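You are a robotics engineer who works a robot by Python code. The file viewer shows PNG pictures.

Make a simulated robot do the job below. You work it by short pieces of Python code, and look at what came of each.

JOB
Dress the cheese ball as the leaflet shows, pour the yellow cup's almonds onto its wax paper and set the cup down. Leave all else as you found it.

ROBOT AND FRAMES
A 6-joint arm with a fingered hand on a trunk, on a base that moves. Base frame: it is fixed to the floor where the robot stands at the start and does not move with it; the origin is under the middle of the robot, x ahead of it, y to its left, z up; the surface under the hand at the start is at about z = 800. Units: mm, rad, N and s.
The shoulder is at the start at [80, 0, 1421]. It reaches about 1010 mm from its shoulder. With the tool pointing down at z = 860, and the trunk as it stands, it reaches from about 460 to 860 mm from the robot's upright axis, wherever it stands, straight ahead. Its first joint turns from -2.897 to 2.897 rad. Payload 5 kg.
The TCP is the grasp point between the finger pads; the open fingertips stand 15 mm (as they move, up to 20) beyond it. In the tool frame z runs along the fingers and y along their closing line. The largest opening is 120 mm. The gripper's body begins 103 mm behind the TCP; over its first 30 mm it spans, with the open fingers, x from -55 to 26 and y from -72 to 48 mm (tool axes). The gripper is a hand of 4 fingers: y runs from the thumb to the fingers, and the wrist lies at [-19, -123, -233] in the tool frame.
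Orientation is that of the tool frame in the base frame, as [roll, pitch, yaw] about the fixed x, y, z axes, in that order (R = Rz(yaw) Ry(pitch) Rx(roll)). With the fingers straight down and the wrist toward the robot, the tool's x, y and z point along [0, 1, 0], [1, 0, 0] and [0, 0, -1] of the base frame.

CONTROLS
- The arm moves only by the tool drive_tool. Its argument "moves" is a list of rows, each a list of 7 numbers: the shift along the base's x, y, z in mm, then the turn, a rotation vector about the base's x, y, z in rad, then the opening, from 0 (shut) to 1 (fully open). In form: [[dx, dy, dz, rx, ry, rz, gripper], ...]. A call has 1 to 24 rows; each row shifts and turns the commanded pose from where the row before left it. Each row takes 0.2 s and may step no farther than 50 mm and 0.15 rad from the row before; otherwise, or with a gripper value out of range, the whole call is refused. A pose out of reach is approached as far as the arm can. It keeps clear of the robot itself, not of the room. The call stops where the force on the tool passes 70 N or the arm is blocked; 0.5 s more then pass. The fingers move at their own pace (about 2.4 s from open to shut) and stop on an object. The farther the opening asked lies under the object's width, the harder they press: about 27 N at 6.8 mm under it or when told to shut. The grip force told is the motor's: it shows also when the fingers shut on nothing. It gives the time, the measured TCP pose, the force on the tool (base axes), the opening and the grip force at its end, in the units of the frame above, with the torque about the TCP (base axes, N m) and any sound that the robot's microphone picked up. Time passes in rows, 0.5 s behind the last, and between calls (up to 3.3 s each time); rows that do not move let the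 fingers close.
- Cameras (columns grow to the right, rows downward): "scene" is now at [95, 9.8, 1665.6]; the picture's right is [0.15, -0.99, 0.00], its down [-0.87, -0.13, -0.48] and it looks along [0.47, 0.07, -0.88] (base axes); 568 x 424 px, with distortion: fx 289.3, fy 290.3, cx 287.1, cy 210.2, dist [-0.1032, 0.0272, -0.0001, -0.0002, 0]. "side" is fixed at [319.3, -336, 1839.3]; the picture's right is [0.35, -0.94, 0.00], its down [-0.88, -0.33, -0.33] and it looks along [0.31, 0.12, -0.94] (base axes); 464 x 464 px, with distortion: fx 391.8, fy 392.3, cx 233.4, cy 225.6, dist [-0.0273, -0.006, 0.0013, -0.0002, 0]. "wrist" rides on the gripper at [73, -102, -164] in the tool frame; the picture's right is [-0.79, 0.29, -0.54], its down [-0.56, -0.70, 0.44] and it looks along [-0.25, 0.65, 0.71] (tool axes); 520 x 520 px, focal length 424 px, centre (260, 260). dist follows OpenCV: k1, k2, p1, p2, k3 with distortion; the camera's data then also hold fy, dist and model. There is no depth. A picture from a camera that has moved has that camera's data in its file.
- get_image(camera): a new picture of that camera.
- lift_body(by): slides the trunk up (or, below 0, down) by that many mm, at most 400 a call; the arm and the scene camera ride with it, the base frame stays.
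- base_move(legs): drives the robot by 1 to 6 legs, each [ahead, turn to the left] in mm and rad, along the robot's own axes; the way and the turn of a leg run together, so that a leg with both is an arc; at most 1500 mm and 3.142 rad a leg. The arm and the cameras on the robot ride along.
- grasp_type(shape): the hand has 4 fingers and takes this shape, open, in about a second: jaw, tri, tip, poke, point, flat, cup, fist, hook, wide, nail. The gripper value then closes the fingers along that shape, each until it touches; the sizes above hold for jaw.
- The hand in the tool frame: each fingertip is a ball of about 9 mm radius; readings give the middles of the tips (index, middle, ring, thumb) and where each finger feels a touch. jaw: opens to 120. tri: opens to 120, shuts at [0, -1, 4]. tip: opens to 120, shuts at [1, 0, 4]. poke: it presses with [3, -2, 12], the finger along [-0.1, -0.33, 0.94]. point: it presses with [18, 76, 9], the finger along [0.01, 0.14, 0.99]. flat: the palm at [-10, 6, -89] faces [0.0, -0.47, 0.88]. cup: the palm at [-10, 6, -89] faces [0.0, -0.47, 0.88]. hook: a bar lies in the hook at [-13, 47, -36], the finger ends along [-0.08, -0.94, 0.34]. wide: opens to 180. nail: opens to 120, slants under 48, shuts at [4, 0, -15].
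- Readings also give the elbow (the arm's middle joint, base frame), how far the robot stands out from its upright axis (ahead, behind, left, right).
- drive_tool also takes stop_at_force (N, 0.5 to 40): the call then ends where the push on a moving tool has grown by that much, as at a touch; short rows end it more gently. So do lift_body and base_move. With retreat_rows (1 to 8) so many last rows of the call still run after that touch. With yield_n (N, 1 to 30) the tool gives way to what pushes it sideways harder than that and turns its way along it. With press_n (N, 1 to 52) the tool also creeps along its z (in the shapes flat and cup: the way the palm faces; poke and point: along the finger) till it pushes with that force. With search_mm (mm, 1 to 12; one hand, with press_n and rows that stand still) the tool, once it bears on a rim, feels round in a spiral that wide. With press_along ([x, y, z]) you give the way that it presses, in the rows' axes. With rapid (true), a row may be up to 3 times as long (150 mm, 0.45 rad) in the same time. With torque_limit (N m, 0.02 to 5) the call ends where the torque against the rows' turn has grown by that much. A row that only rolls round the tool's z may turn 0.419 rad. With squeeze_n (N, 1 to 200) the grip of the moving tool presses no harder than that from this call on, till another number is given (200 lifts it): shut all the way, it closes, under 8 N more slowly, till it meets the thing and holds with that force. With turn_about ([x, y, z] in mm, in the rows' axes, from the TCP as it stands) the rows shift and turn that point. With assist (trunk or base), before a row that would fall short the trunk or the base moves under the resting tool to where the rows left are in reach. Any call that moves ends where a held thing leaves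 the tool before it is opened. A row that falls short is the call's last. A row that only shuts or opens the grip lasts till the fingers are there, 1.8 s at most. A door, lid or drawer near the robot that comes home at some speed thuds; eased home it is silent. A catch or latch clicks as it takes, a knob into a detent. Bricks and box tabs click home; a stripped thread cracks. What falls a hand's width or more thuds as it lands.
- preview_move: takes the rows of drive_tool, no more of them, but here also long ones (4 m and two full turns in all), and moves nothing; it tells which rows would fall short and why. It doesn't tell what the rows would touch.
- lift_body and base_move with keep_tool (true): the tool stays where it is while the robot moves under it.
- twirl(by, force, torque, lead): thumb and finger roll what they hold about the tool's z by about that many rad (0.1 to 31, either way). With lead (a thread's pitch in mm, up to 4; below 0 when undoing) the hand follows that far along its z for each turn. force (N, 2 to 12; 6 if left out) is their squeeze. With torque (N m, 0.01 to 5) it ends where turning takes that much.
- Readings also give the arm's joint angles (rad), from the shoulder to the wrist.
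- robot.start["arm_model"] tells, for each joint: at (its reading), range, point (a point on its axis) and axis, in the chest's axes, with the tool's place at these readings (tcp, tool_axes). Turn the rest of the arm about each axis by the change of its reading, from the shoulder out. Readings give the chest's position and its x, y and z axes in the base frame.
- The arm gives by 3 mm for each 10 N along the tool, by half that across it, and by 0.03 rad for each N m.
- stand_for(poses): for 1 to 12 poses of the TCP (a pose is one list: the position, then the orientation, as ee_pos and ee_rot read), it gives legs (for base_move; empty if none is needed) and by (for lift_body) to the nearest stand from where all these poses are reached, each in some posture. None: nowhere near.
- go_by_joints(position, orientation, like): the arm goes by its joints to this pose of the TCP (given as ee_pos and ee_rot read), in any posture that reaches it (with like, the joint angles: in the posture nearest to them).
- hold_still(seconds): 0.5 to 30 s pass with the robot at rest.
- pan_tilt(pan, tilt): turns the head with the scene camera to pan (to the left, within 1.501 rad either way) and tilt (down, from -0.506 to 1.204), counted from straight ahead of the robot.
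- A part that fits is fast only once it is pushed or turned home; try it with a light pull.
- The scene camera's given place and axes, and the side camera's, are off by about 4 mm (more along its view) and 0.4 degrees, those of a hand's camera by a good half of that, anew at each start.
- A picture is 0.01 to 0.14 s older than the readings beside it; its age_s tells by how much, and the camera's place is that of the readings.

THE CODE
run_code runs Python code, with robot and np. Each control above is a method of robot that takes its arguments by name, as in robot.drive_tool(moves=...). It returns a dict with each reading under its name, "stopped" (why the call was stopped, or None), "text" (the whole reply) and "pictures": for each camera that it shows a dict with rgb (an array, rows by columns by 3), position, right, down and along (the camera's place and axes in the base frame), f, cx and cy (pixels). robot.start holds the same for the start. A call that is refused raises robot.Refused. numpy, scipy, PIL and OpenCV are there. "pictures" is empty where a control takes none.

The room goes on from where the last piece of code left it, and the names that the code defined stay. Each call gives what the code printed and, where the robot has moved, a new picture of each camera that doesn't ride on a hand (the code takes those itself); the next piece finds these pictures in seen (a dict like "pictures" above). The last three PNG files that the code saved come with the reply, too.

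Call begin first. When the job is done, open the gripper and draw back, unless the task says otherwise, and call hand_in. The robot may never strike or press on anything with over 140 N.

Request:
begin()

```text
The code runs in /workdir/runs/start0.
clock: 0.0
ee_pos: [550.9, 226.5, 938.7]
ee_rot: [-3.14, -0.001, 1.571]
ft_force: [-1.1, 0.1, -0.8]
moment: [0.01, 0.02, 0.01]
opening: 119.6
grip_force: 0.0
shape: jaw
fingertips: [[8.0, 67.9, 4.2], [-14.0, 68.9, 5.1], [-36.2, 68.6, 0.7], [-0.4, -68.9, 2.4]]
joint angles: [-0.538, 0.143, 0.0, 1.986, -0.314, -1.555, 0.45]
elbow: [165.5, 49.8, 1022.8]
trunk travel left (down, up): [-700.0, 140.0]
robot x, y, heading: [3.3, -1.0, -0.001]
stands out: [643.0, 296.0, 338.0, 338.0]
chest position: [0.7, 0.0, 1420.5]
chest axes: [[1.0, 0.0, -0.0001], [0.0, 1.0, -0.0001], [0.0001, 0.0001, 1.0]]
head pan, tilt: [0.148, 1.072]
at 0 s; pictures: scene, side
```

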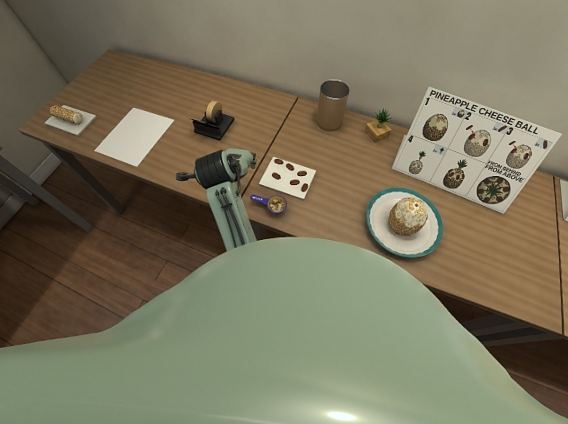

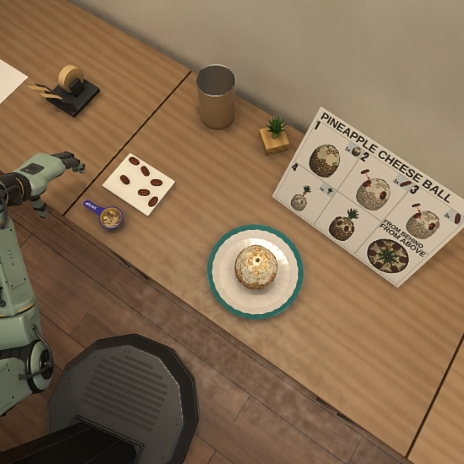

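```python
from PIL import Image
import cv2, pprint
print({k:(v if k not in('pictures','text') else None) for k,v in robot.start.items()})
def save(im,name,scale=1,box=None):
    a=im['rgb'] if isinstance(im,dict) else im
    I=Image.fromarray(np.asarray(a,dtype=np.uint8))
    if box: I=I.crop(box)
    I=I.resize((int(I.width*scale),int(I.height*scale)),Image.LANCZOS)
    I.save(name)
P=robot.start['pictures']
for k,v in P.items(): print(k,{a:b for a,b in v.items() if a!='rgb'})
save(P['side'],'a.png',4,(255,90,464,300))
save(P['scene'],'b.png',4,(360,70,568,270))
w=robot.get_image(camera='wrist'); print(w.keys()); save(w['pictures']['wrist'],'c.png',2)
```

```text
{'stopped': None, 'text': None, 'clock': 0.0, 'ee_pos': [550.9, 226.5, 938.7], 'ee_rot': [-3.14, -0.001, 1.571], 'ft_force': [-1.1, 0.1, -0.8], 'moment': [0.01, 0.02, 0.01], 'opening': 119.6, 'grip_force': 0.0, 'shape': 'jaw', 'fingertips': [[8.0, 67.9, 4.2], [-14.0, 68.9, 5.1], [-36.2, 68.6, 0.7], [-0.4, -68.9, 2.4]], 'joint angles': [-0.538, 0.143, 0.0, 1.986, -0.314, -1.555, 0.45], 'elbow': [165.5, 49.8, 1022.8], 'trunk travel left (down, up)': [-700.0, 140.0], 'robot x, y, heading': [3.3, -1.0, -0.001], 'stands out': [643.0, 296.0, 338.0, 338.0], 'chest position': [0.7, 0.0, 1420.5], 'chest axes': [[1.0, 0.0, -0.0001], [0.0, 1.0, -0.0001], [0.0001, 0.0001, 1.0]], 'head pan, tilt': [0.148, 1.072], 'pictures': None, 'arm_model': {'at': [-0.53843, 0.14259, 0.0, 1.98653, -0.31346, -1.55561, 0.44977], 'range': [[-2.86234, 2.86234], [-1.15192, 2.16421], [0.0, 0.0], [0.03491, 2.56563], [-2.86234, 2.86234], [-2.00713, 2.00713], [-3.00197, 3.00197]], 'point': [[79.9, -0.1, 105.1], [79.9, -0.1, 0.1], [94.8, 8.8, -120.8], [162.5, 49.2, -397.4], [259.3, 107.0, -372.6], [427.6, 207.5, -250.1], [469.7, 207.6, -306.1]],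 'axis': [[0.0001, 0.0001, -1.0], [0.5127, -0.8586, 0.0], [0.0, 0.0, 0.0], [0.5127, -0.8586, 0.0], [0.7281, 0.4348, 0.5299], [0.3474, -0.9005, 0.2616], [0.6018, 0.0002, -0.7986]], 'slides': [False, False, False, False, False, False, False], 'tcp': [550.5, 227.0, -483.1], 'tool_axes': [[-0.0002, 1.0, 0.0001], [1.0, 0.0002, 0.0], [0.0, 0.0001, -1.0]]}}
scene {'position': array([  95. ,    9.8, 1665.6]), 'right': array([ 1.470e-01, -9.891e-01,  1.000e-04]), 'down': array([-0.8687, -0.1291, -0.4781]), 'along': array([ 0.4729,  0.0702, -0.8783]), 'f': 289.3, 'cx': 287.1, 'cy': 210.2, 'fy': 290.3, 'dist': array([-1.032e-01,  2.720e-02, -1.000e-04, -2.000e-04,  0.000e+00]), 'model': 'radial', 'age_s': 0.125}
wrist {'position': array([ 448.1,  300.1, 1102.5]), 'right': array([ 0.2883, -0.7895,  0.5419]), 'down': array([-0.7006, -0.5597, -0.4426]), 'along': array([ 0.6527, -0.252 , -0.7144]), 'f': 423.6, 'cx': 260.0, 'cy': 260.0, 'age_s': 0.103}
side {'position': array([ 319.3, -336. , 1839.3]), 'right': array([ 0.3491, -0.9371,  0.    ]), 'down': array([-0.8832, -0.3291, -0.3341]), 'along': array([ 0.3131,  0.1167, -0.9425]), 'f': 391.8, 'cx': 233.4, 'cy': 225.6, 'fy': 392.3, 'dist': array([-0.0273, -0.006 ,  0.0013, -0.0002,  0.    ]), 'model': 'radial', 'age_s': 0.103}
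dict_keys(['stopped', 'text', 'taken', 'pictures'])
at 0 s; pictures: a.png, b.png, c.png
```

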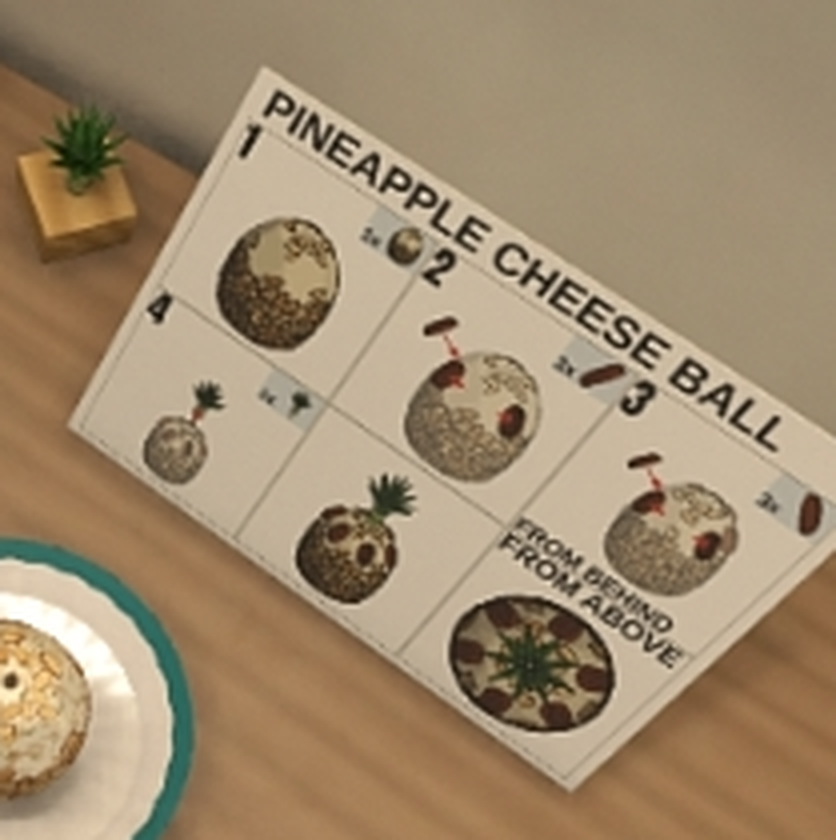

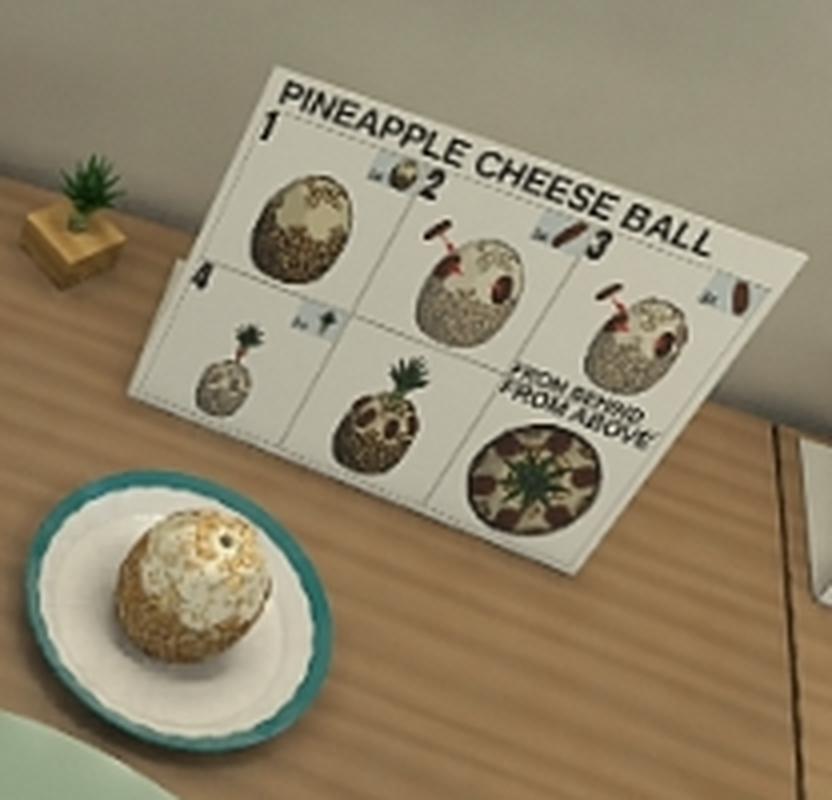

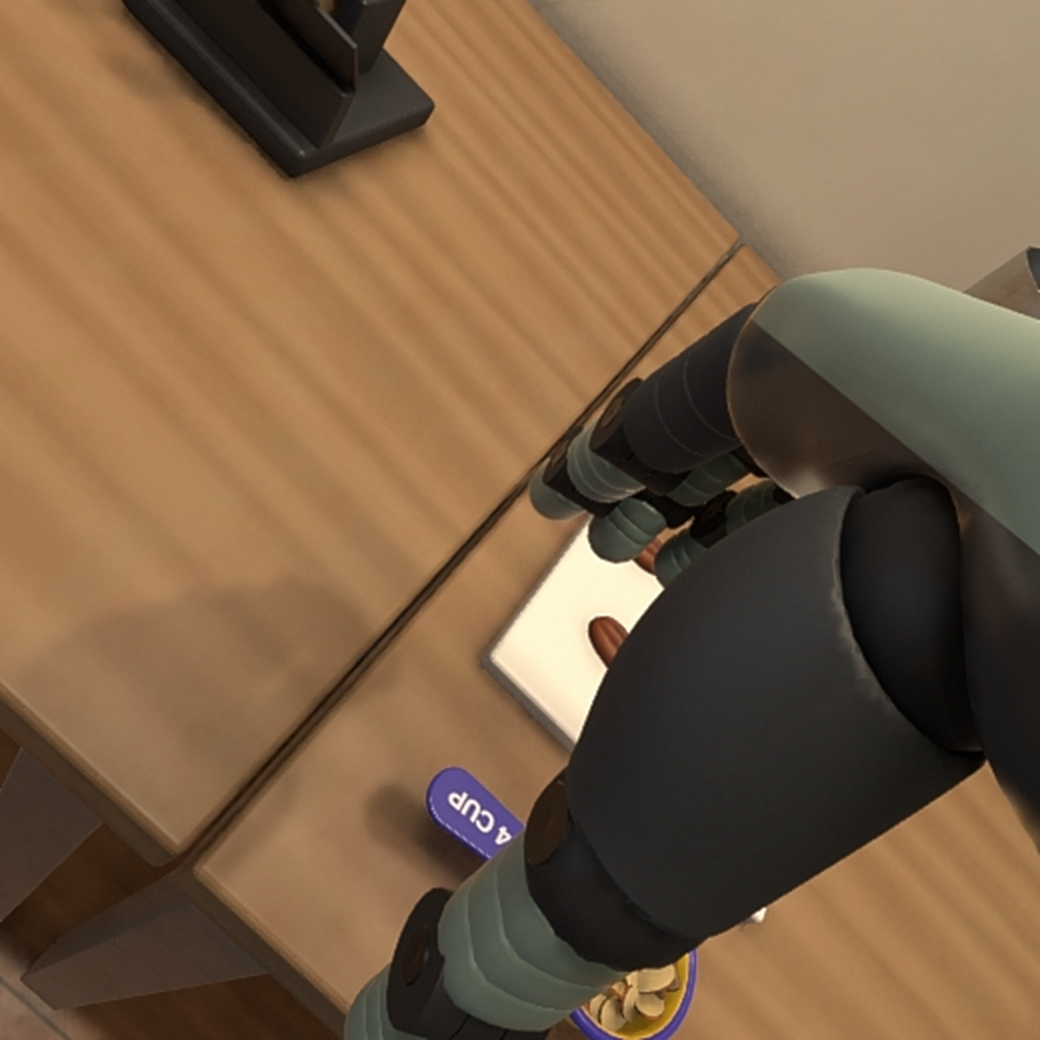

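```python
r=robot.pan_tilt(pan=0.9,tilt=0.85); save(robot.get_image(camera='scene')['pictures']['scene'],'a.png',2)
r=robot.pan_tilt(pan=-0.8,tilt=0.85); save(robot.get_image(camera='scene')['pictures']['scene'],'b.png',2)
r=robot.pan_tilt(pan=0,tilt=0.8); save(robot.get_image(camera='scene')['pictures']['scene'],'c.png',2)
```

```text
at 5 s; pictures: scene, side, a.png, b.png, c.png
```

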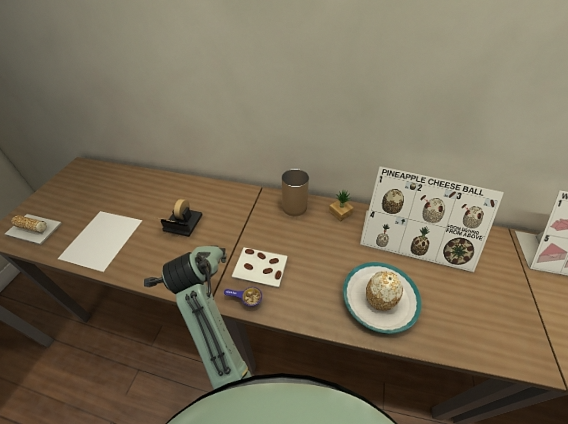

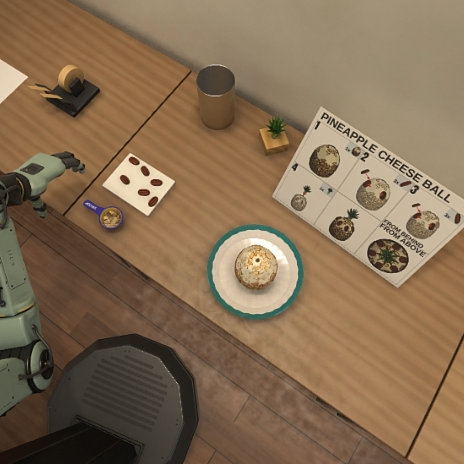

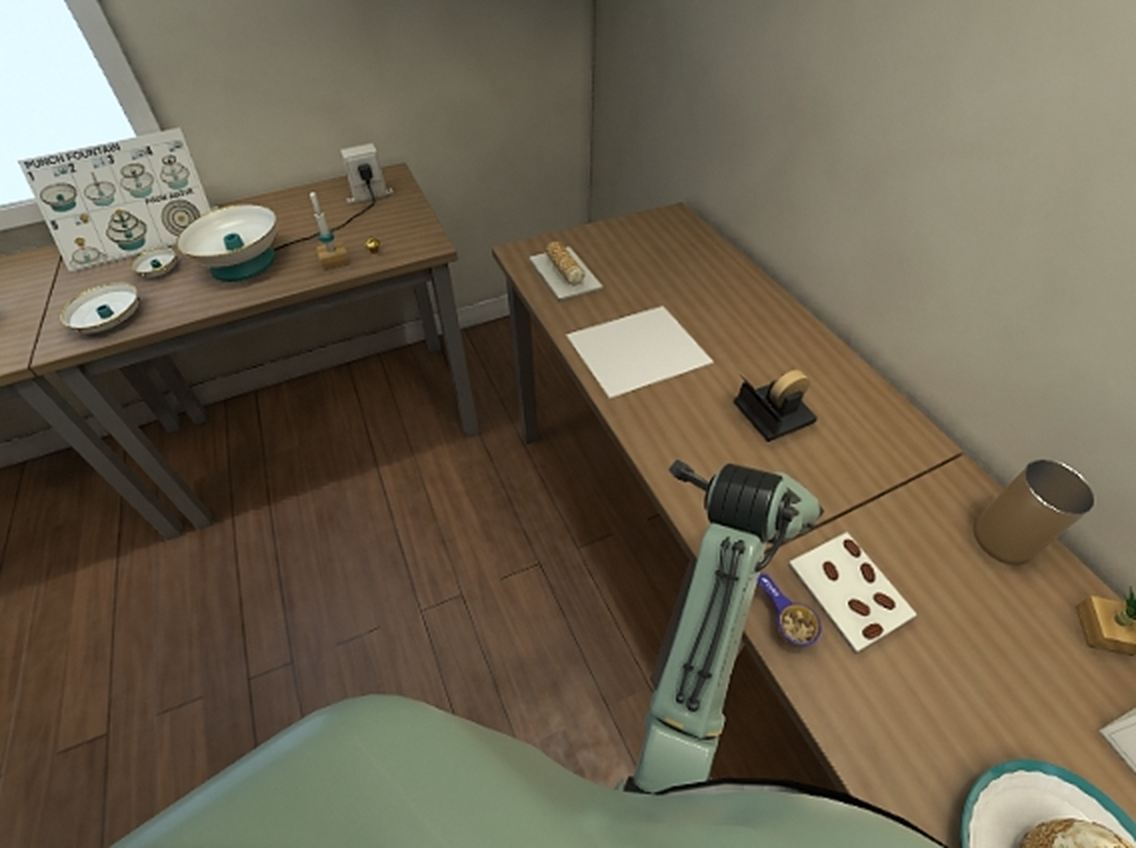

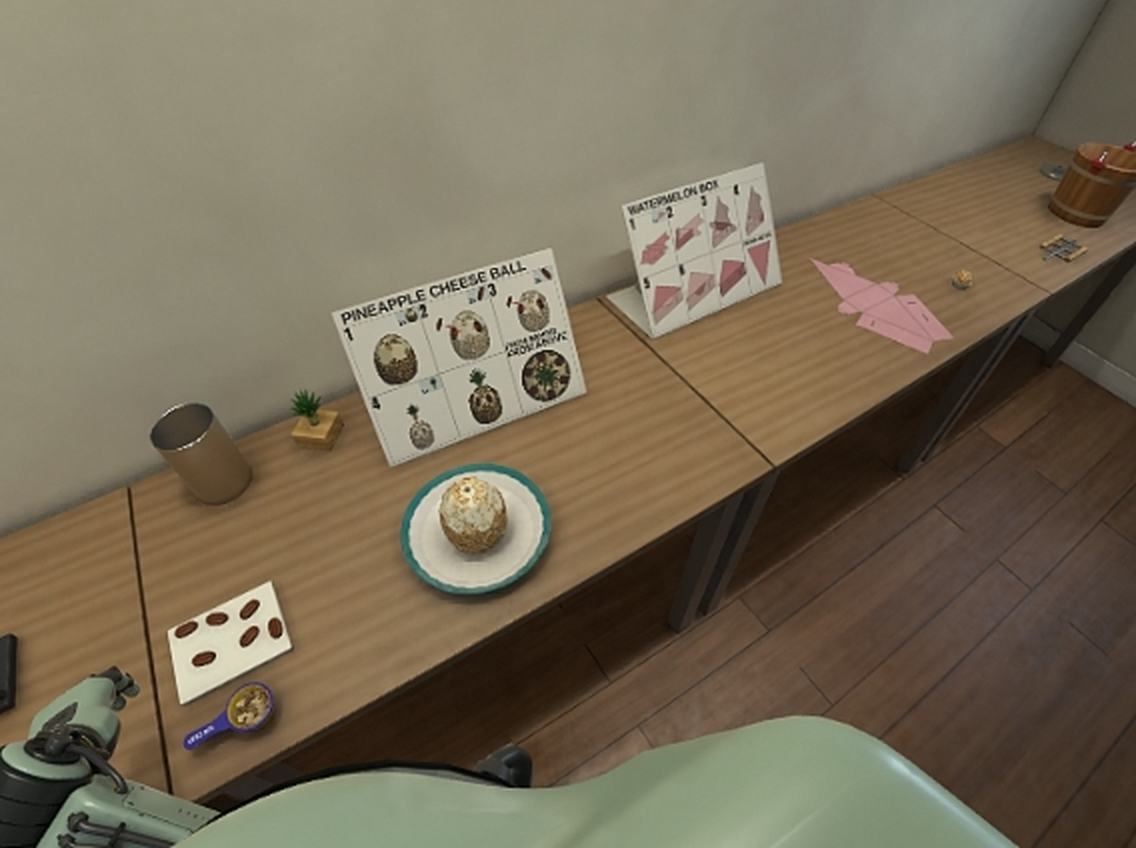

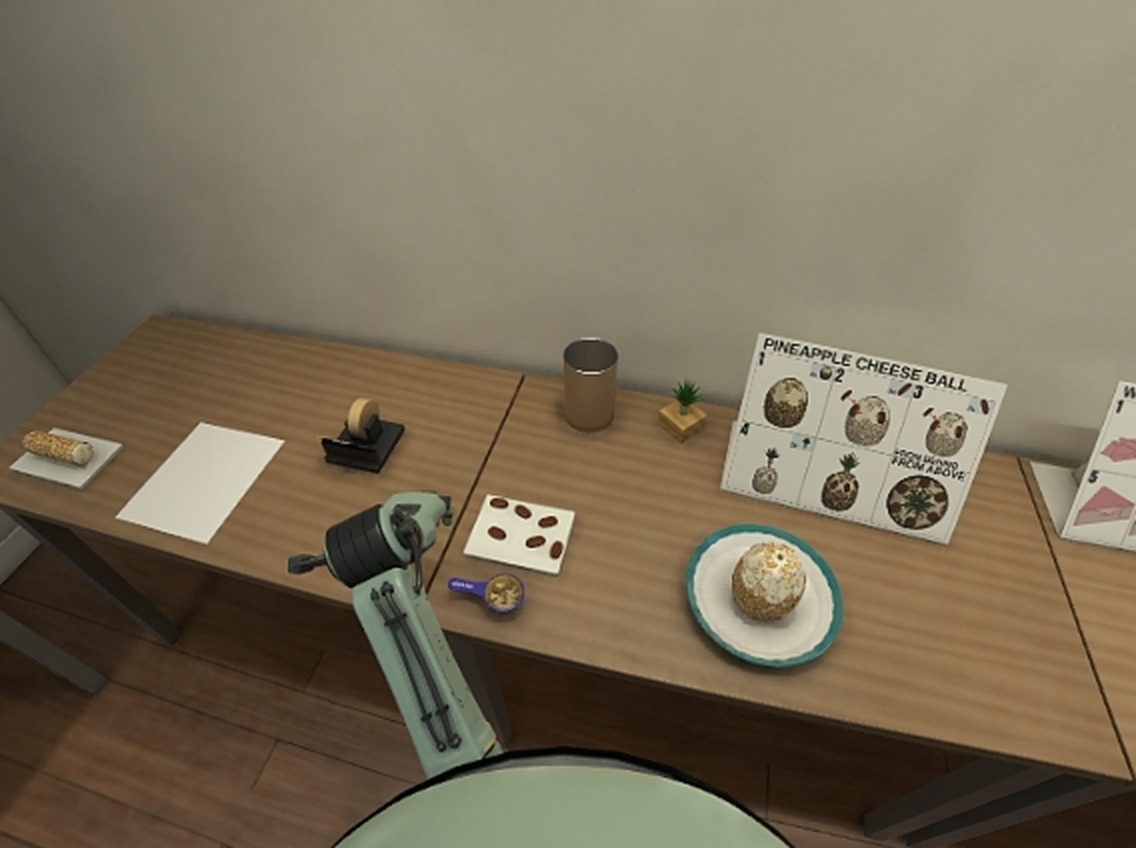

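```python
r=robot.pan_tilt(pan=1.5,tilt=0.5); save(robot.get_image(camera='scene')['pictures']['scene'],'a.png',2)
r=robot.pan_tilt(pan=-1.5,tilt=0.5); save(robot.get_image(camera='scene')['pictures']['scene'],'b.png',2)
r=robot.pan_tilt(pan=0,tilt=0.95); s=robot.get_image(camera='side')['pictures']['side']; save(s,'c.png',4,(70,130,320,330))
```

```text
at 12 s; pictures: scene, side, a.png, b.png, c.png
```

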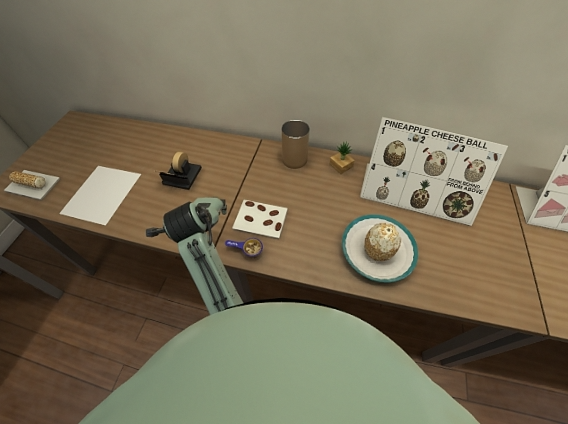

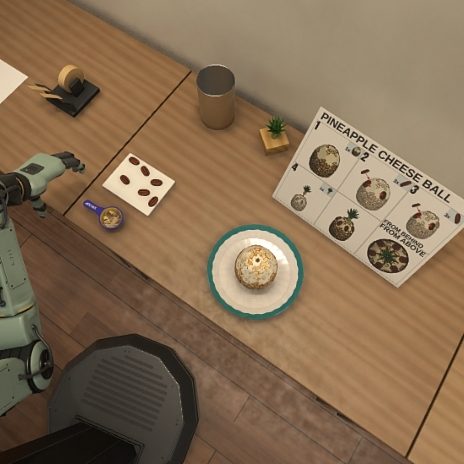

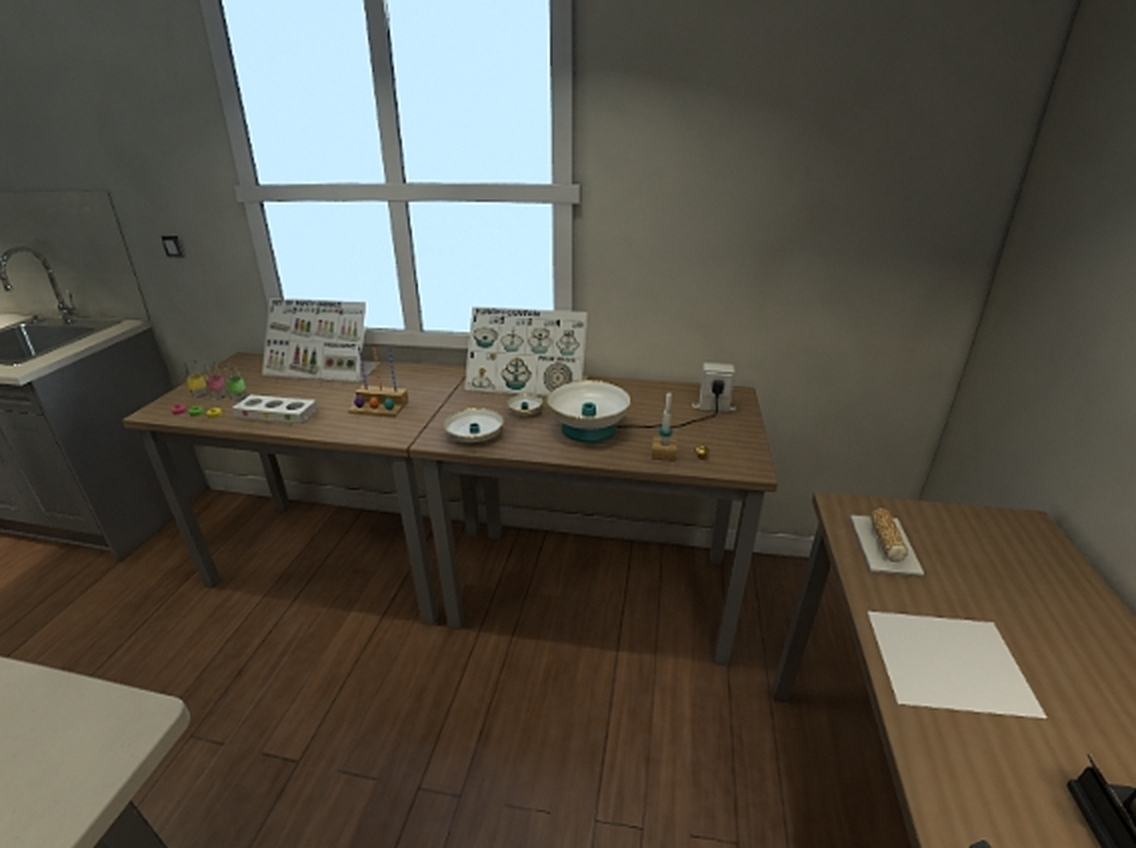

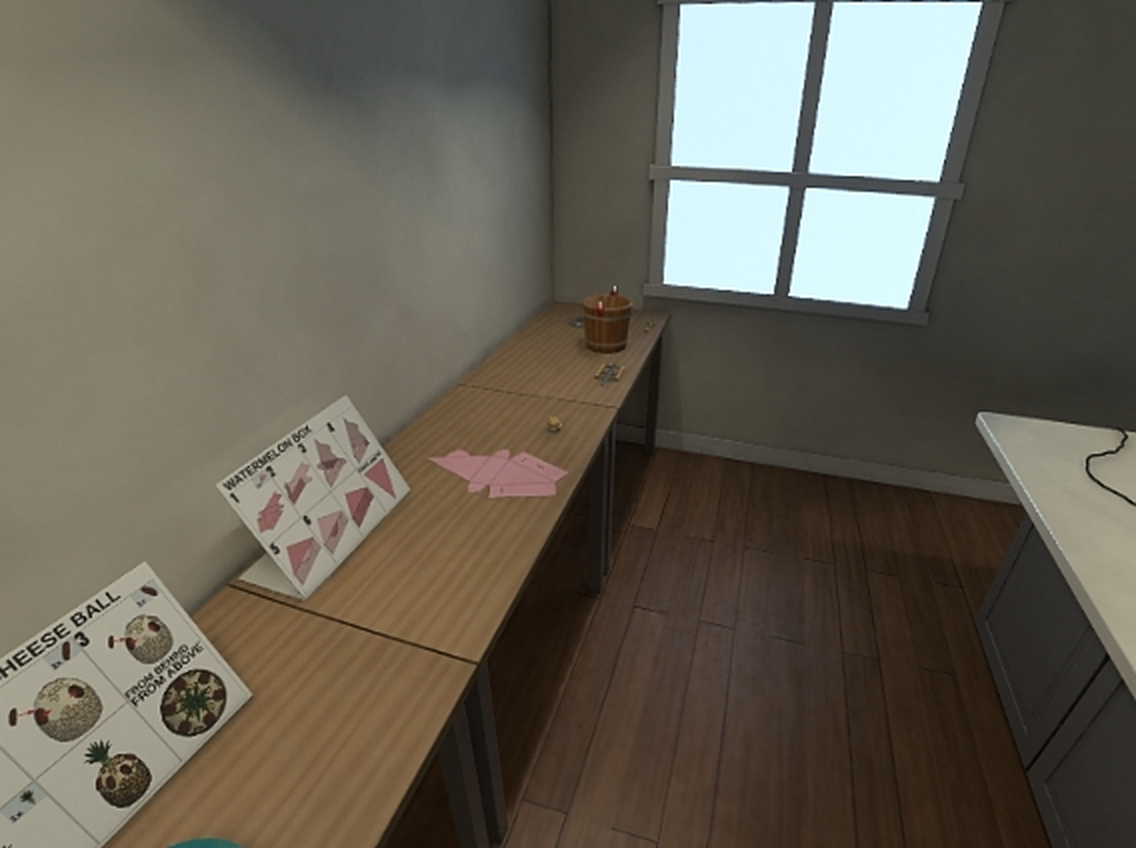

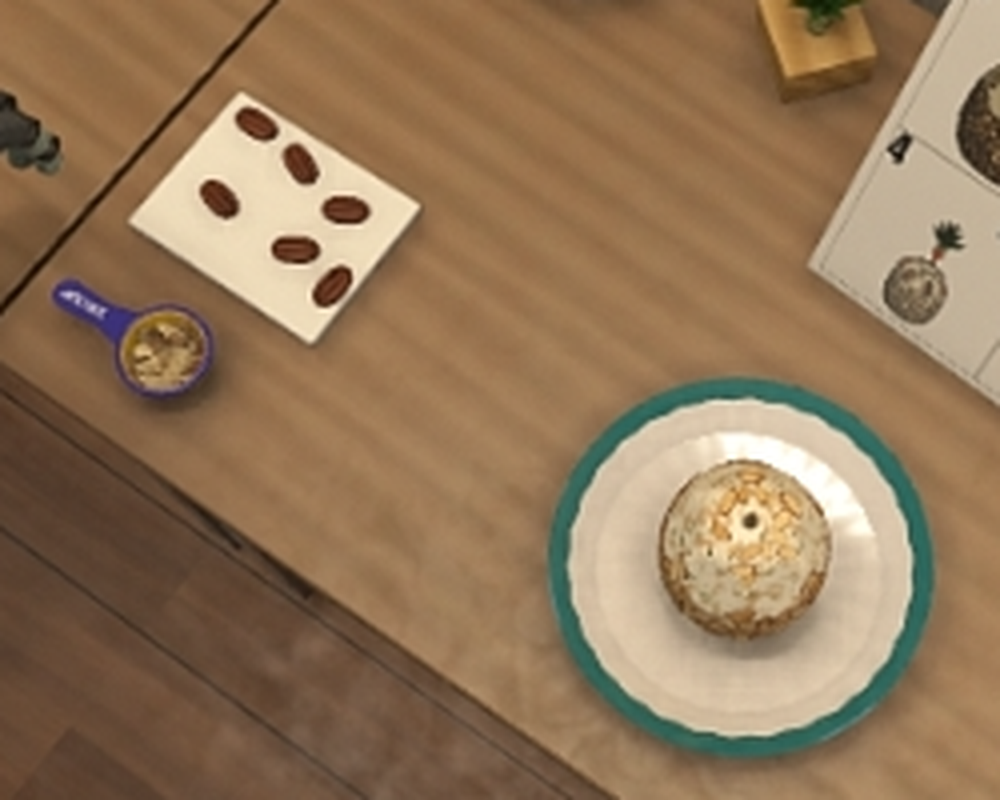

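```python
from scipy.spatial.transform import Rotation as Rot
np.set_printoptions(precision=2,suppress=True,linewidth=160)
def KD(c):
    K=np.array([[c['f'],0,c['cx']],[0,c.get('fy',c['f']),c['cy']],[0,0,1.]]); D=np.array(c.get('dist',np.zeros(5)),float); return K,D
def CR(c): return np.array([c['right'],c['down'],c['along']],float)
def ray(c,u,v):
    K,D=KD(c); p=cv2.undistortPointsIter(np.array([[[u,v]]],float),K,D,None,None,(3,50,1e-9))[0,0]
    d=CR(c).T@np.array([p[0],p[1],1]); return np.array(c['position'],float),d/np.linalg.norm(d)
def onz(c,u,v,z):
    o,d=ray(c,u,v); return o+d*(z-o[2])/d[2]
def proj(c,X):
    K,D=KD(c); X=np.atleast_2d(np.array(X,float)); Y=(X-c['position'])@CR(c).T
    return cv2.projectPoints(Y,np.zeros(3),np.zeros(3),K,D)[0][:,0]
def tri(obs):
    A=np.zeros((3,3));b=np.zeros(3)
    rs=[ray(*o) for o in obs]
    for o,d in rs:
        M=np.eye(3)-np.outer(d,d);A+=M;b+=M@o
    X=np.linalg.solve(A,b)
    return X,[float(np.linalg.norm(np.cross(X-o,d))) for o,d in rs]
def pic(cam): return robot.get_image(camera=cam)['pictures'][cam]
S0=pic('side');C0=pic('scene')
save(C0,'a.png',4,(200,100,440,300))
print(C0['position'],C0['along'])
```

```text
[ 103.6    0.1 1674.3] [ 0.58 -0.   -0.81]
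at 12 s; pictures: a.png
```

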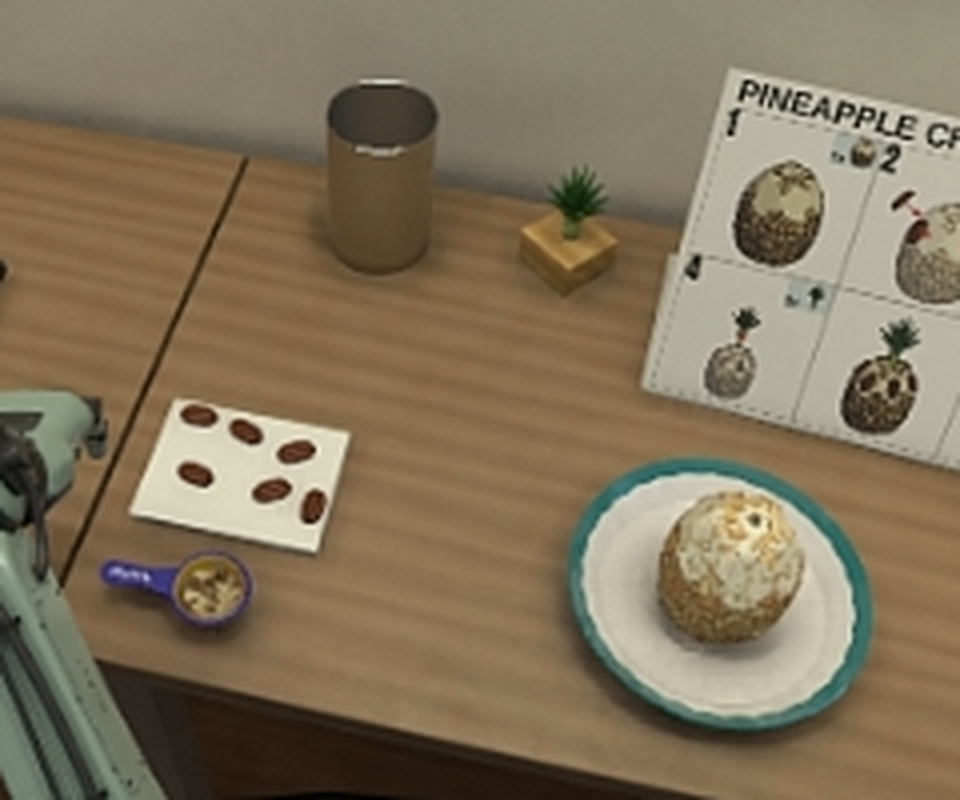

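```python
def sc(u,v): return (C0,200+u/4-0.375,100+v/4-0.375)
def sd(u,v): return (S0,70+u/4-0.375,130+v/4-0.375)
pts={'hole':((755,520),(750,521)),'p1':((198,415),(256,124)),'p2':((246,431),(300,163)),'p3':((296,452),(346,209)),'p4':((195,474),(219,198)),'p5':((271,490),(295,249)),'p6':((314,506),(333,286)),
'cupc':((211,589),(165,350)),'handle':((103,571),(56,288)),'b1':((174,399),(241,92)),'b2':((350,433),(421,205)),'b3':((317,552),(312,344)),'b4':((131,514),(129,220)),'leafBL':((641,386),(808,266)),'plate':((720,592),(741,567))}
for k,(a,b) in pts.items(): print(k,*tri([sc(*a),sd(*b)]))
print('crown',tri([sc(571,236),(S0,275.2,136.5)]), tri([sc(578,185),(S0,276.5,125)]))
print('tin',tri([sc(383,116),(S0,216,80)]))
print('leafTL',tri([sc(729,68),(S0,320.5,106.5)]))
print('table edge',onz(*sc(100,660),800),onz(*sc(800,790),800))
```

```text
hole [ 557.97 -306.6   939.91] [0.8655573876812465, 0.8655573876812059]
p1 [748.18 139.13 817.29] [2.1242917516205173, 2.1242917516205315]
p2 [729.11  93.78 818.94] [1.5558652346604849, 1.5558652346603394]
p3 [707.7   47.65 816.37] [1.2706790788572775, 1.2706790788572666]
p4 [683.39 137.58 816.97] [1.1671156832938263, 1.1671156832936953]
p5 [665.81  68.59 817.46] [1.3792212392517316, 1.3792212392518726]
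p6 [648.41  30.37 818.92] [1.084593245999547, 1.0845932459995027]
cupc [559.4  113.75 832.96] [0.3554034374035761, 0.3554034374037278]
handle [573.26 204.02 837.66] [0.42066002445360484, 0.4206600244539129]
b1 [771.25 164.16 811.58] [2.2547999281154087, 2.2547999281156725]
b2 [730.28  -1.35 814.48] [1.292757495981266, 1.2927574959811354]
b3 [604.19  27.17 815.36] [1.0460693522875293, 1.0460693522876063]
b4 [645.66 192.77 811.64] [0.06689527842726699, 0.0668952784272059]
leafBL [ 782.21 -278.74  817.19] [2.4543727153537604, 2.4543727153535864]
plate [ 555.25 -307.86  831.75] [0.8262399710694615, 0.8262399710694734]
crown (array([ 957.39, -228.6 ,  841.37]), [3.052912955192738, 3.052912955192816]) (array([ 950.85, -225.82,  912.88]), [5.9943511278880095, 5.994351127888125])
tin (array([991.29, -33.62, 965.84]), [2.324422224192587, 2.324422224192466])
leafTL (array([ 925.34, -326.85, 1072.3 ]), [3.176712643458409, 3.1767126434582957])
table edge [510.99 206.09 800.  ] [ 397.81 -351.92  800.  ]
at 12 s; pictures: none, as the robot has not moved
```

```python
from scipy.optimize import least_squares
AM=robot.start['arm_model']
Q0=np.array(AM['at']);QR=np.array(AM['range']);JP=np.array(AM['point']);JA=np.array(AM['axis'])
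TCP0=np.array(AM['tcp']);TA0=np.array(AM['tool_axes']).T
ACT=[0,1,3,4,5,6]
ST={'r':robot.start,'g':1.0}
def upd(r):
    if 'ee_pos' in r: ST['r']=r
    return r
def cur():
    r=ST['r']; return np.array(r['ee_pos'],float),Rot.from_euler('xyz',r['ee_rot']).as_matrix()
def chest():
    r=ST['r']; return np.array(r['chest position'],float),np.array(r['chest axes'],float).T
def fk(q,ch=None):
    cp,cR=ch if ch else chest()
    R=np.eye(3);t=np.zeros(3);pts=[]
    for i in range(7):
        pts.append(cp+cR@(R@JP[i]+t))
        if i==2: continue
        Ri=Rot.from_rotvec(JA[i]/np.linalg.norm(JA[i])*(q[i]-Q0[i])).as_matrix()
        t=t+R@(JP[i]-Ri@JP[i]);R=R@Ri
    return cp+cR@(R@TCP0+t),cR@R@TA0,np.array(pts)
def ik(p,R,q0=None,ch=None):
    q0=np.array(ST['r']['joint angles'] if q0 is None else q0,float)
    def f(x):
        q=np.zeros(7);q[ACT]=x;pp,RR,_=fk(q,ch)
        return np.r_[pp-p,200*Rot.from_matrix(RR@R.T).as_rotvec()]
    lo,hi=QR[ACT,0],QR[ACT,1]
    s=least_squares(f,np.clip(q0[ACT],lo+1e-3,hi-1e-3),bounds=(lo,hi),max_nfev=60)
    q=np.zeros(7);q[ACT]=s.x;return q,np.linalg.norm(s.fun)
def marg(q): return float(np.min(np.minimum(q[ACT]-QR[ACT,0],QR[ACT,1]-q[ACT])))
def show(r):
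    print('pos',r.get('ee_pos'),'rot',r.get('ee_rot'),'F',r.get('ft_force'),'M',r.get('moment'),'open',r.get('opening'),'gf',r.get('grip_force'),'q',r.get('joint angles'),'stop',r.get('stopped'))
    ex={k:v for k,v in r.items() if k not in ('ee_pos','ee_rot','ft_force','moment','opening','grip_force','joint angles','stopped','text','pictures','clock','shape','fingertips','elbow','trunk travel left (down, up)','robot x, y, heading','stands out','chest position','chest axes','head pan, tilt','taken')}
    if ex: print('   ',ex)
def rows_to(p,R,g=None,step=35,rs=0.1,frm=None):
    p0,R0=frm if frm else cur()
    if R is None:R=R0
    d=np.array(p,float)-p0; rv=Rot.from_matrix(R@R0.T).as_rotvec()
    n=max(1,int(np.ceil(max(np.linalg.norm(d)/step,np.linalg.norm(rv)/rs))))
    g=ST['g'] if g is None else g
    return [[*map(float,d/n),*map(float,rv/n),float(g)] for _ in range(n)]
def drive(rows,quiet=False,**kw):
    for i in range(0,len(rows),24):
        r=upd(robot.drive_tool(moves=rows[i:i+24],**kw)); ST['g']=rows[min(i+23,len(rows)-1)][6]
        if r['stopped']: break
    if not quiet or r['stopped']: show(r)
    return r
def goto(p,R=None,g=None,step=35,rs=0.1,quiet=False,**kw):
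    return drive(rows_to(p,R,g,step,rs),quiet,**kw)
def Rz(a): return Rot.from_rotvec([0,0,a]).as_matrix()
def Rv(v): return Rot.from_rotvec(v).as_matrix()
RD=np.array([[0,1,0],[1,0,0],[0,0,-1.]]).T
def prev(p,R):
    p0,R0=cur()
    return robot.preview_move(moves=[[*map(float,np.array(p)-p0),*map(float,Rot.from_matrix(R@R0.T).as_rotvec()),ST['g']]])['text']
r=upd(robot.hold_still(seconds=0.5)); print(r['text'])
print(fk(r['joint angles']))
W=pic('wrist');p,R=cur()
CAMP=R.T@(W['position']-p);CAMR=CR(W)@R;print(CAMP,CAMR)
```

```text
clock: 12.7
ee_pos: [550.9, 226.5, 938.7]
ee_rot: [-3.14, -0.001, 1.571]
ft_force: [-0.2, 0.2, 0.5]
mean force: [0.0, 0.02, 0.08]
moment: [0.01, -0.01, -0.03]
opening: 119.6
grip_force: 0.0
shape: jaw
fingertips: [[8.0, 67.9, 4.2], [-14.0, 68.9, 5.1], [-36.2, 68.6, 0.7], [-0.4, -68.9, 2.4]]
joint angles: [-0.538, 0.143, 0.0, 1.986, -0.314, -1.555, 0.45]
elbow: [165.5, 49.8, 1022.8]
trunk travel left (down, up): [-700.0, 140.0]
robot x, y, heading: [3.3, -1.0, -0.001]
stands out: [643.0, 296.0, 338.0, 338.0]
chest position: [0.7, 0.0, 1420.5]
chest axes: [[1.0, 0.0, 0.0], [0.0, 1.0, -0.0001], [0.0, 0.0001, 1.0]]
head pan, tilt: [0.0, 0.948]
(array([551.62, 226.78, 937.46]), array([[ 0.,  1.,  0.],
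       [ 1., -0., -0.],
       [-0.,  0., -1.]]), array([[  80.6 ,   -0.09, 1525.6 ],
       [  80.6 ,   -0.1 , 1420.6 ],
       [  95.55,    8.81, 1299.71],
       [ 163.36,   49.21, 1023.13],
       [ 260.19,  106.97, 1047.92],
       [ 428.54,  207.42, 1170.38],
       [ 470.68,  207.48, 1114.41]]))
[  73.78 -103.05 -163.56] [[-0.79  0.29 -0.54]
 [-0.56 -0.7   0.44]
 [-0.25  0.65  0.71]]
at 13 s; pictures: scene, side
```

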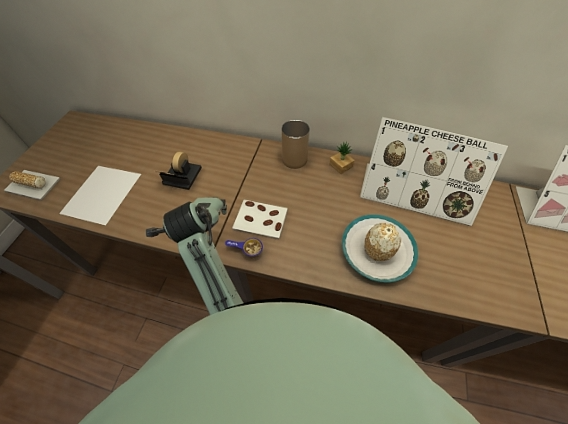

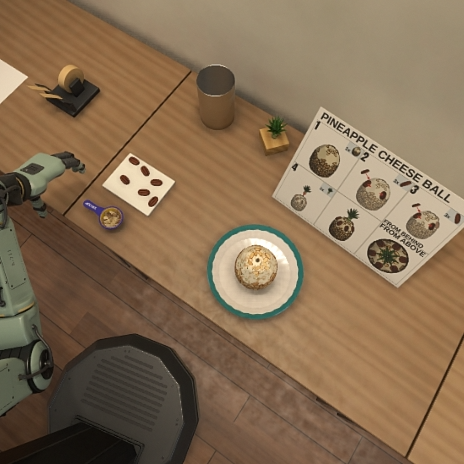

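```python
goto([560,150,1050],RD)
ims=[]
for sh in ['fist','tip','nail']:
    r=upd(robot.grasp_type(shape=sh)); print(sh,r['fingertips'],r['opening'])
    ims.append(pic('wrist')['rgb'])
r=drive([[0,0,0,0,0,0,0.25]]);print(r['fingertips']); ims.append(pic('wrist')['rgb'])
save(np.vstack([np.hstack(ims[:2]),np.hstack(ims[2:])]),'a.png',1)
```

```text
pos [559.3, 151.0, 1047.7] rot [-3.14, -0.003, 1.571] F [-0.3, -0.7, -0.8] M [0.0, 0.01, 0.0] open 119.6 gf 0.0 q [-0.351, 0.255, 0.0, 2.229, -0.215, -1.859, 0.223] stop None
    {"joints allow a turn about the tool's z of": [0.524, -1.222]}
fist [[7.8, -6.3, -63.5], [-13.2, -9.2, -62.5], [-32.2, -11.6, -68.1], [26.0, 25.2, -24.1]] 0.2
tip [[2.2, 63.2, 4.7], [-12.3, -5.7, -57.0], [-33.6, -7.8, -66.0], [3.9, -66.9, 3.6]] 112.4
nail [[0.2, 66.2, 4.2], [-11.3, -4.5, -55.8], [-33.1, -6.9, -64.9], [0.0, -69.9, 1.5]] 112.4
pos [559.2, 151.4, 1047.4] rot [-3.14, -0.001, 1.571] F [0.1, 0.1, 0.1] M [0.01, -0.01, 0.01] open 29.8 gf 0.0 q [-0.353, 0.255, 0.0, 2.227, -0.218, -1.859, 0.223] stop None
    {'mean force': [0.22, 0.02, 0.05], "joints allow a turn about the tool's z of": [0.524, -1.222]}
[[3.4, 23.7, -14.6], [-11.0, -4.5, -55.3], [-33.1, -6.9, -64.9], [2.8, -25.3, -16.9]]
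at 20 s; pictures: scene, side, a.png
```

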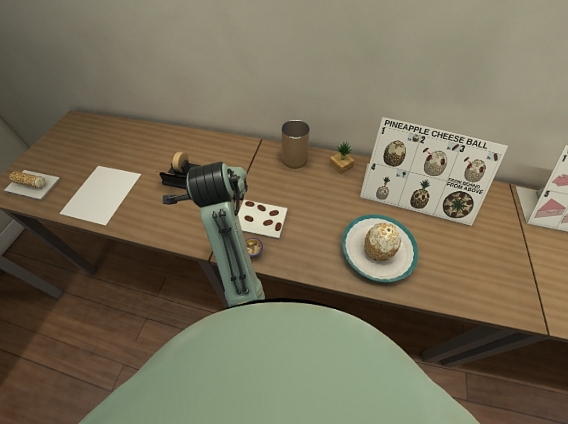

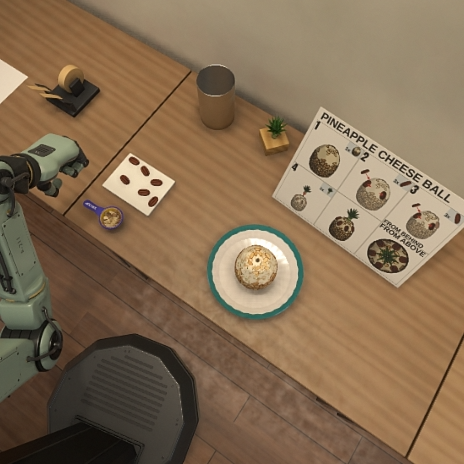

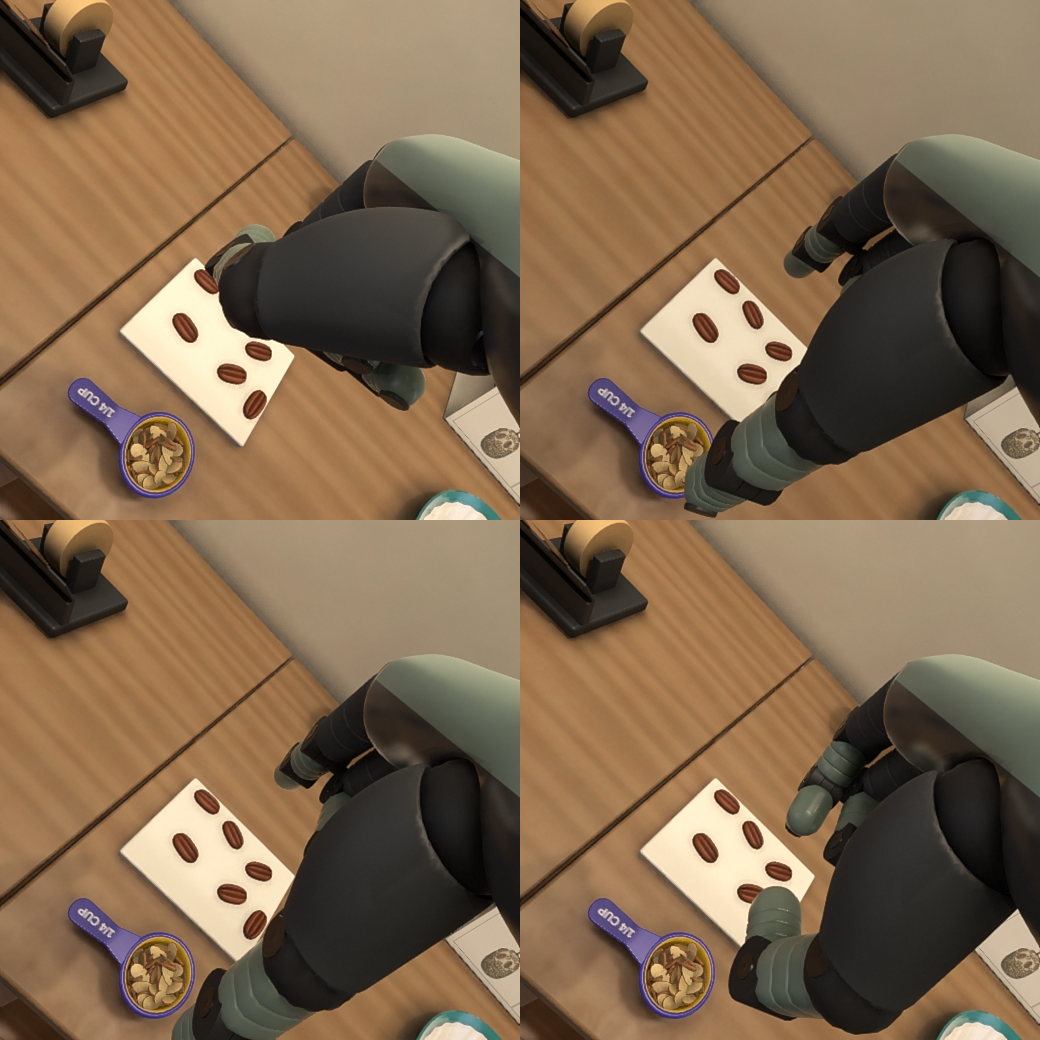

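```python
def camat(p,R):
    M=CAMR@R.T
    return {'position':p+R@CAMP,'right':M[0],'down':M[1],'along':M[2],'f':423.6,'cx':260.,'cy':260.}
def viewposes(target,campos,px=(170,190),n=36):
    target=np.array(target,float);campos=np.array(campos,float)
    d=target-campos;d/=np.linalg.norm(d)
    v=CAMR.T@np.array([(px[0]-260)/423.6,(px[1]-260)/423.6,1]);v/=np.linalg.norm(v)
    R0=Rot.align_vectors([d],[v])[0].as_matrix()
    out=[]
    for a in np.linspace(0,2*np.pi,n,endpoint=False):
        R=Rv(d*a)@R0;p=campos-R@CAMP
        q,e=ik(p,R)
        if e<2: out.append((a,p,R,q))
    return out
LBR=tri([(C0,474,224.5),(S0,398,288)]);LTR=onz(C0,507.5,145.5,1072);print(LBR,LTR)
LBL=np.array([782,-279,817.]);LTL=np.array([925,-327,1072.]);LBR=LBR[0]
ex=LBR-LBL;ey=LTL-LBL;LN=np.cross(ex,ey);LN/=np.linalg.norm(LN);print(LN,np.linalg.norm(ex),np.linalg.norm(ey))
T=LBL+0.5*ex+0.65*ey
for a,p,R,q in viewposes(T,T+LN*380): print(round(a,2),p,R[:,2],R[:,1],q,round(marg(q),2))
```

```text
(array([ 640.39, -669.42,  838.6 ]), [0.034669900814437396, 0.034669900814375924]) [ 796.38 -724.95 1072.  ]
[-0.8   0.32  0.51] 415.8693443542019 296.2735222729159
0.0 [ 701.6  -414.4  1150.31] [ 0.74 -0.66  0.14] [ 0.39  0.24 -0.89] [ 0.59  0.42  0.    1.79  0.17 -1.08 -2.79] 0.21
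0.17 [ 700.21 -427.58 1156.38] [ 0.67 -0.74  0.08] [ 0.46  0.33 -0.83] [ 0.6   0.45  0.    1.78  0.15 -1.11 -2.61] 0.4
0.35 [ 697.34 -441.28 1160.45] [ 0.6  -0.8   0.01] [ 0.54  0.39 -0.75] [ 0.61  0.49  0.    1.76  0.14 -1.14 -2.43] 0.57
0.52 [ 693.08 -455.09 1162.39] [ 0.53 -0.85 -0.07] [ 0.61  0.44 -0.66] [ 0.62  0.53  0.    1.74  0.14 -1.17 -2.26] 0.74
0.7 [ 687.56 -468.58 1162.15] [ 0.46 -0.87 -0.17] [ 0.69  0.47 -0.56] [ 0.64  0.56  0.    1.71  0.15 -1.2  -2.1 ] 0.81
0.87 [ 680.95 -481.34 1159.74] [ 0.39 -0.88 -0.26] [ 0.76  0.47 -0.45] [ 0.67  0.59  0.    1.69  0.16 -1.22 -1.94] 0.79
1.05 [ 673.44 -492.99 1155.22] [ 0.33 -0.87 -0.37] [ 0.82  0.46 -0.34] [ 0.69  0.61  0.    1.66  0.17 -1.24 -1.78] 0.77
1.22 [ 665.27 -503.18 1148.74] [ 0.28 -0.84 -0.47] [ 0.87  0.42 -0.23] [ 0.72  0.63  0.    1.64  0.19 -1.25 -1.63] 0.75
1.4 [ 656.68 -511.58 1140.48] [ 0.24 -0.79 -0.57] [ 0.92  0.37 -0.13] [ 0.75  0.65  0.    1.61  0.22 -1.27 -1.48] 0.74
1.57 [ 647.94 -517.96 1130.72] [ 0.2  -0.72 -0.66] [ 0.95  0.3  -0.03] [ 0.78  0.66  0.    1.59  0.25 -1.28 -1.34] 0.73
1.75 [ 639.3  -522.11 1119.73] [ 0.18 -0.64 -0.75] [0.98 0.21 0.06] [ 0.8   0.66  0.    1.56  0.27 -1.28 -1.19] 0.72
1.92 [ 631.04 -523.9  1107.85] [ 0.17 -0.55 -0.82] [0.98 0.11 0.14] [ 0.83  0.66  0.    1.54  0.31 -1.29 -1.05] 0.72
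2.09 [ 623.4  -523.29 1095.45] [ 0.18 -0.44 -0.88] [ 0.98 -0.    0.2 ] [ 0.86  0.65  0.    1.53  0.34 -1.29 -0.9 ] 0.72
2.27 [ 616.61 -520.29 1082.91] [ 0.19 -0.33 -0.92] [ 0.96 -0.12  0.24] [ 0.88  0.64  0.    1.52  0.37 -1.29 -0.76] 0.72
2.44 [ 610.89 -515.   1070.59] [ 0.22 -0.22 -0.95] [ 0.93 -0.24  0.27] [ 0.9   0.62  0.    1.51  0.4  -1.29 -0.62] 0.72
2.62 [ 606.4  -507.56 1058.88] [ 0.26 -0.11 -0.96] [ 0.89 -0.36  0.28] [ 0.92  0.6   0.    1.51  0.44 -1.28 -0.47] 0.73
2.79 [ 603.29 -498.22 1048.13] [ 0.31  0.   -0.95] [ 0.84 -0.48  0.27] [ 0.93  0.58  0.    1.51  0.47 -1.27 -0.33] 0.74
2.97 [ 601.64 -487.25 1038.67] [ 0.36  0.1  -0.93] [ 0.78 -0.58  0.24] [ 0.94  0.55  0.    1.52  0.5  -1.26 -0.18] 0.75
3.14 [ 601.51 -474.99 1030.79] [ 0.43  0.19 -0.88] [ 0.71 -0.68  0.19] [ 0.95  0.51  0.    1.53  0.52 -1.25 -0.03] 0.76
3.32 [ 602.9  -461.81 1024.72] [ 0.5   0.27 -0.82] [ 0.63 -0.76  0.13] [ 0.95  0.48  0.    1.54  0.55 -1.23  0.13] 0.77
3.49 [ 605.76 -448.11 1020.65] [ 0.57  0.34 -0.75] [ 0.56 -0.83  0.05] [ 0.95  0.44  0.    1.56  0.57 -1.21  0.29] 0.79
3.67 [ 610.02 -434.3  1018.71] [ 0.64  0.38 -0.67] [ 0.48 -0.87 -0.04] [ 0.94  0.41  0.    1.58  0.59 -1.19  0.45] 0.82
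3.84 [ 615.54 -420.81 1018.95] [ 0.71  0.41 -0.58] [ 0.41 -0.9  -0.14] [ 0.92  0.37  0.    1.61  0.6  -1.17  0.62] 0.84
4.01 [ 622.15 -408.05 1021.37] [ 0.77  0.42 -0.48] [ 0.34 -0.91 -0.24] [ 0.9   0.34  0.    1.63  0.6  -1.14  0.8 ] 0.87
4.19 [ 629.66 -396.4  1025.88] [ 0.83  0.4  -0.38] [ 0.28 -0.89 -0.35] [ 0.88  0.31  0.    1.66  0.6  -1.11  0.99] 0.9
4.36 [ 637.83 -386.21 1032.37] [ 0.89  0.37 -0.27] [ 0.22 -0.86 -0.46] [ 0.85  0.28  0.    1.68  0.59 -1.08  1.18] 0.88
4.54 [ 646.42 -377.81 1040.62] [ 0.93  0.32 -0.17] [ 0.17 -0.81 -0.57] [ 0.82  0.26  0.    1.71  0.57 -1.05  1.38] 0.86
4.71 [ 655.17 -371.43 1050.38] [ 0.96  0.26 -0.08] [ 0.14 -0.73 -0.67] [ 0.79  0.25  0.    1.73  0.54 -1.03  1.59] 0.83
4.89 [ 663.8  -367.28 1061.37] [0.98 0.18 0.  ] [ 0.12 -0.64 -0.76] [ 0.75  0.24  0.    1.76  0.5  -1.    1.81] 0.81
5.06 [ 672.07 -365.49 1073.25] [0.99 0.08 0.08] [ 0.11 -0.54 -0.83] [ 0.72  0.24  0.    1.77  0.46 -0.99  2.03] 0.79
5.24 [ 679.71 -366.1  1085.65] [ 0.99 -0.02  0.14] [ 0.11 -0.43 -0.89] [ 0.68  0.25  0.    1.79  0.41 -0.98  2.25] 0.75
5.41 [ 686.49 -369.1  1098.2 ] [ 0.97 -0.13  0.18] [ 0.13 -0.32 -0.94] [ 0.66  0.27  0.    1.8   0.36 -0.98  2.47] 0.53
6.11 [ 701.46 -402.14 1142.43] [ 0.8  -0.57  0.18] [ 0.32  0.15 -0.94] [ 0.59  0.38  0.    1.8   0.19 -1.06 -2.98] 0.02
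at 20 s; pictures: none, as the robot has not moved
```

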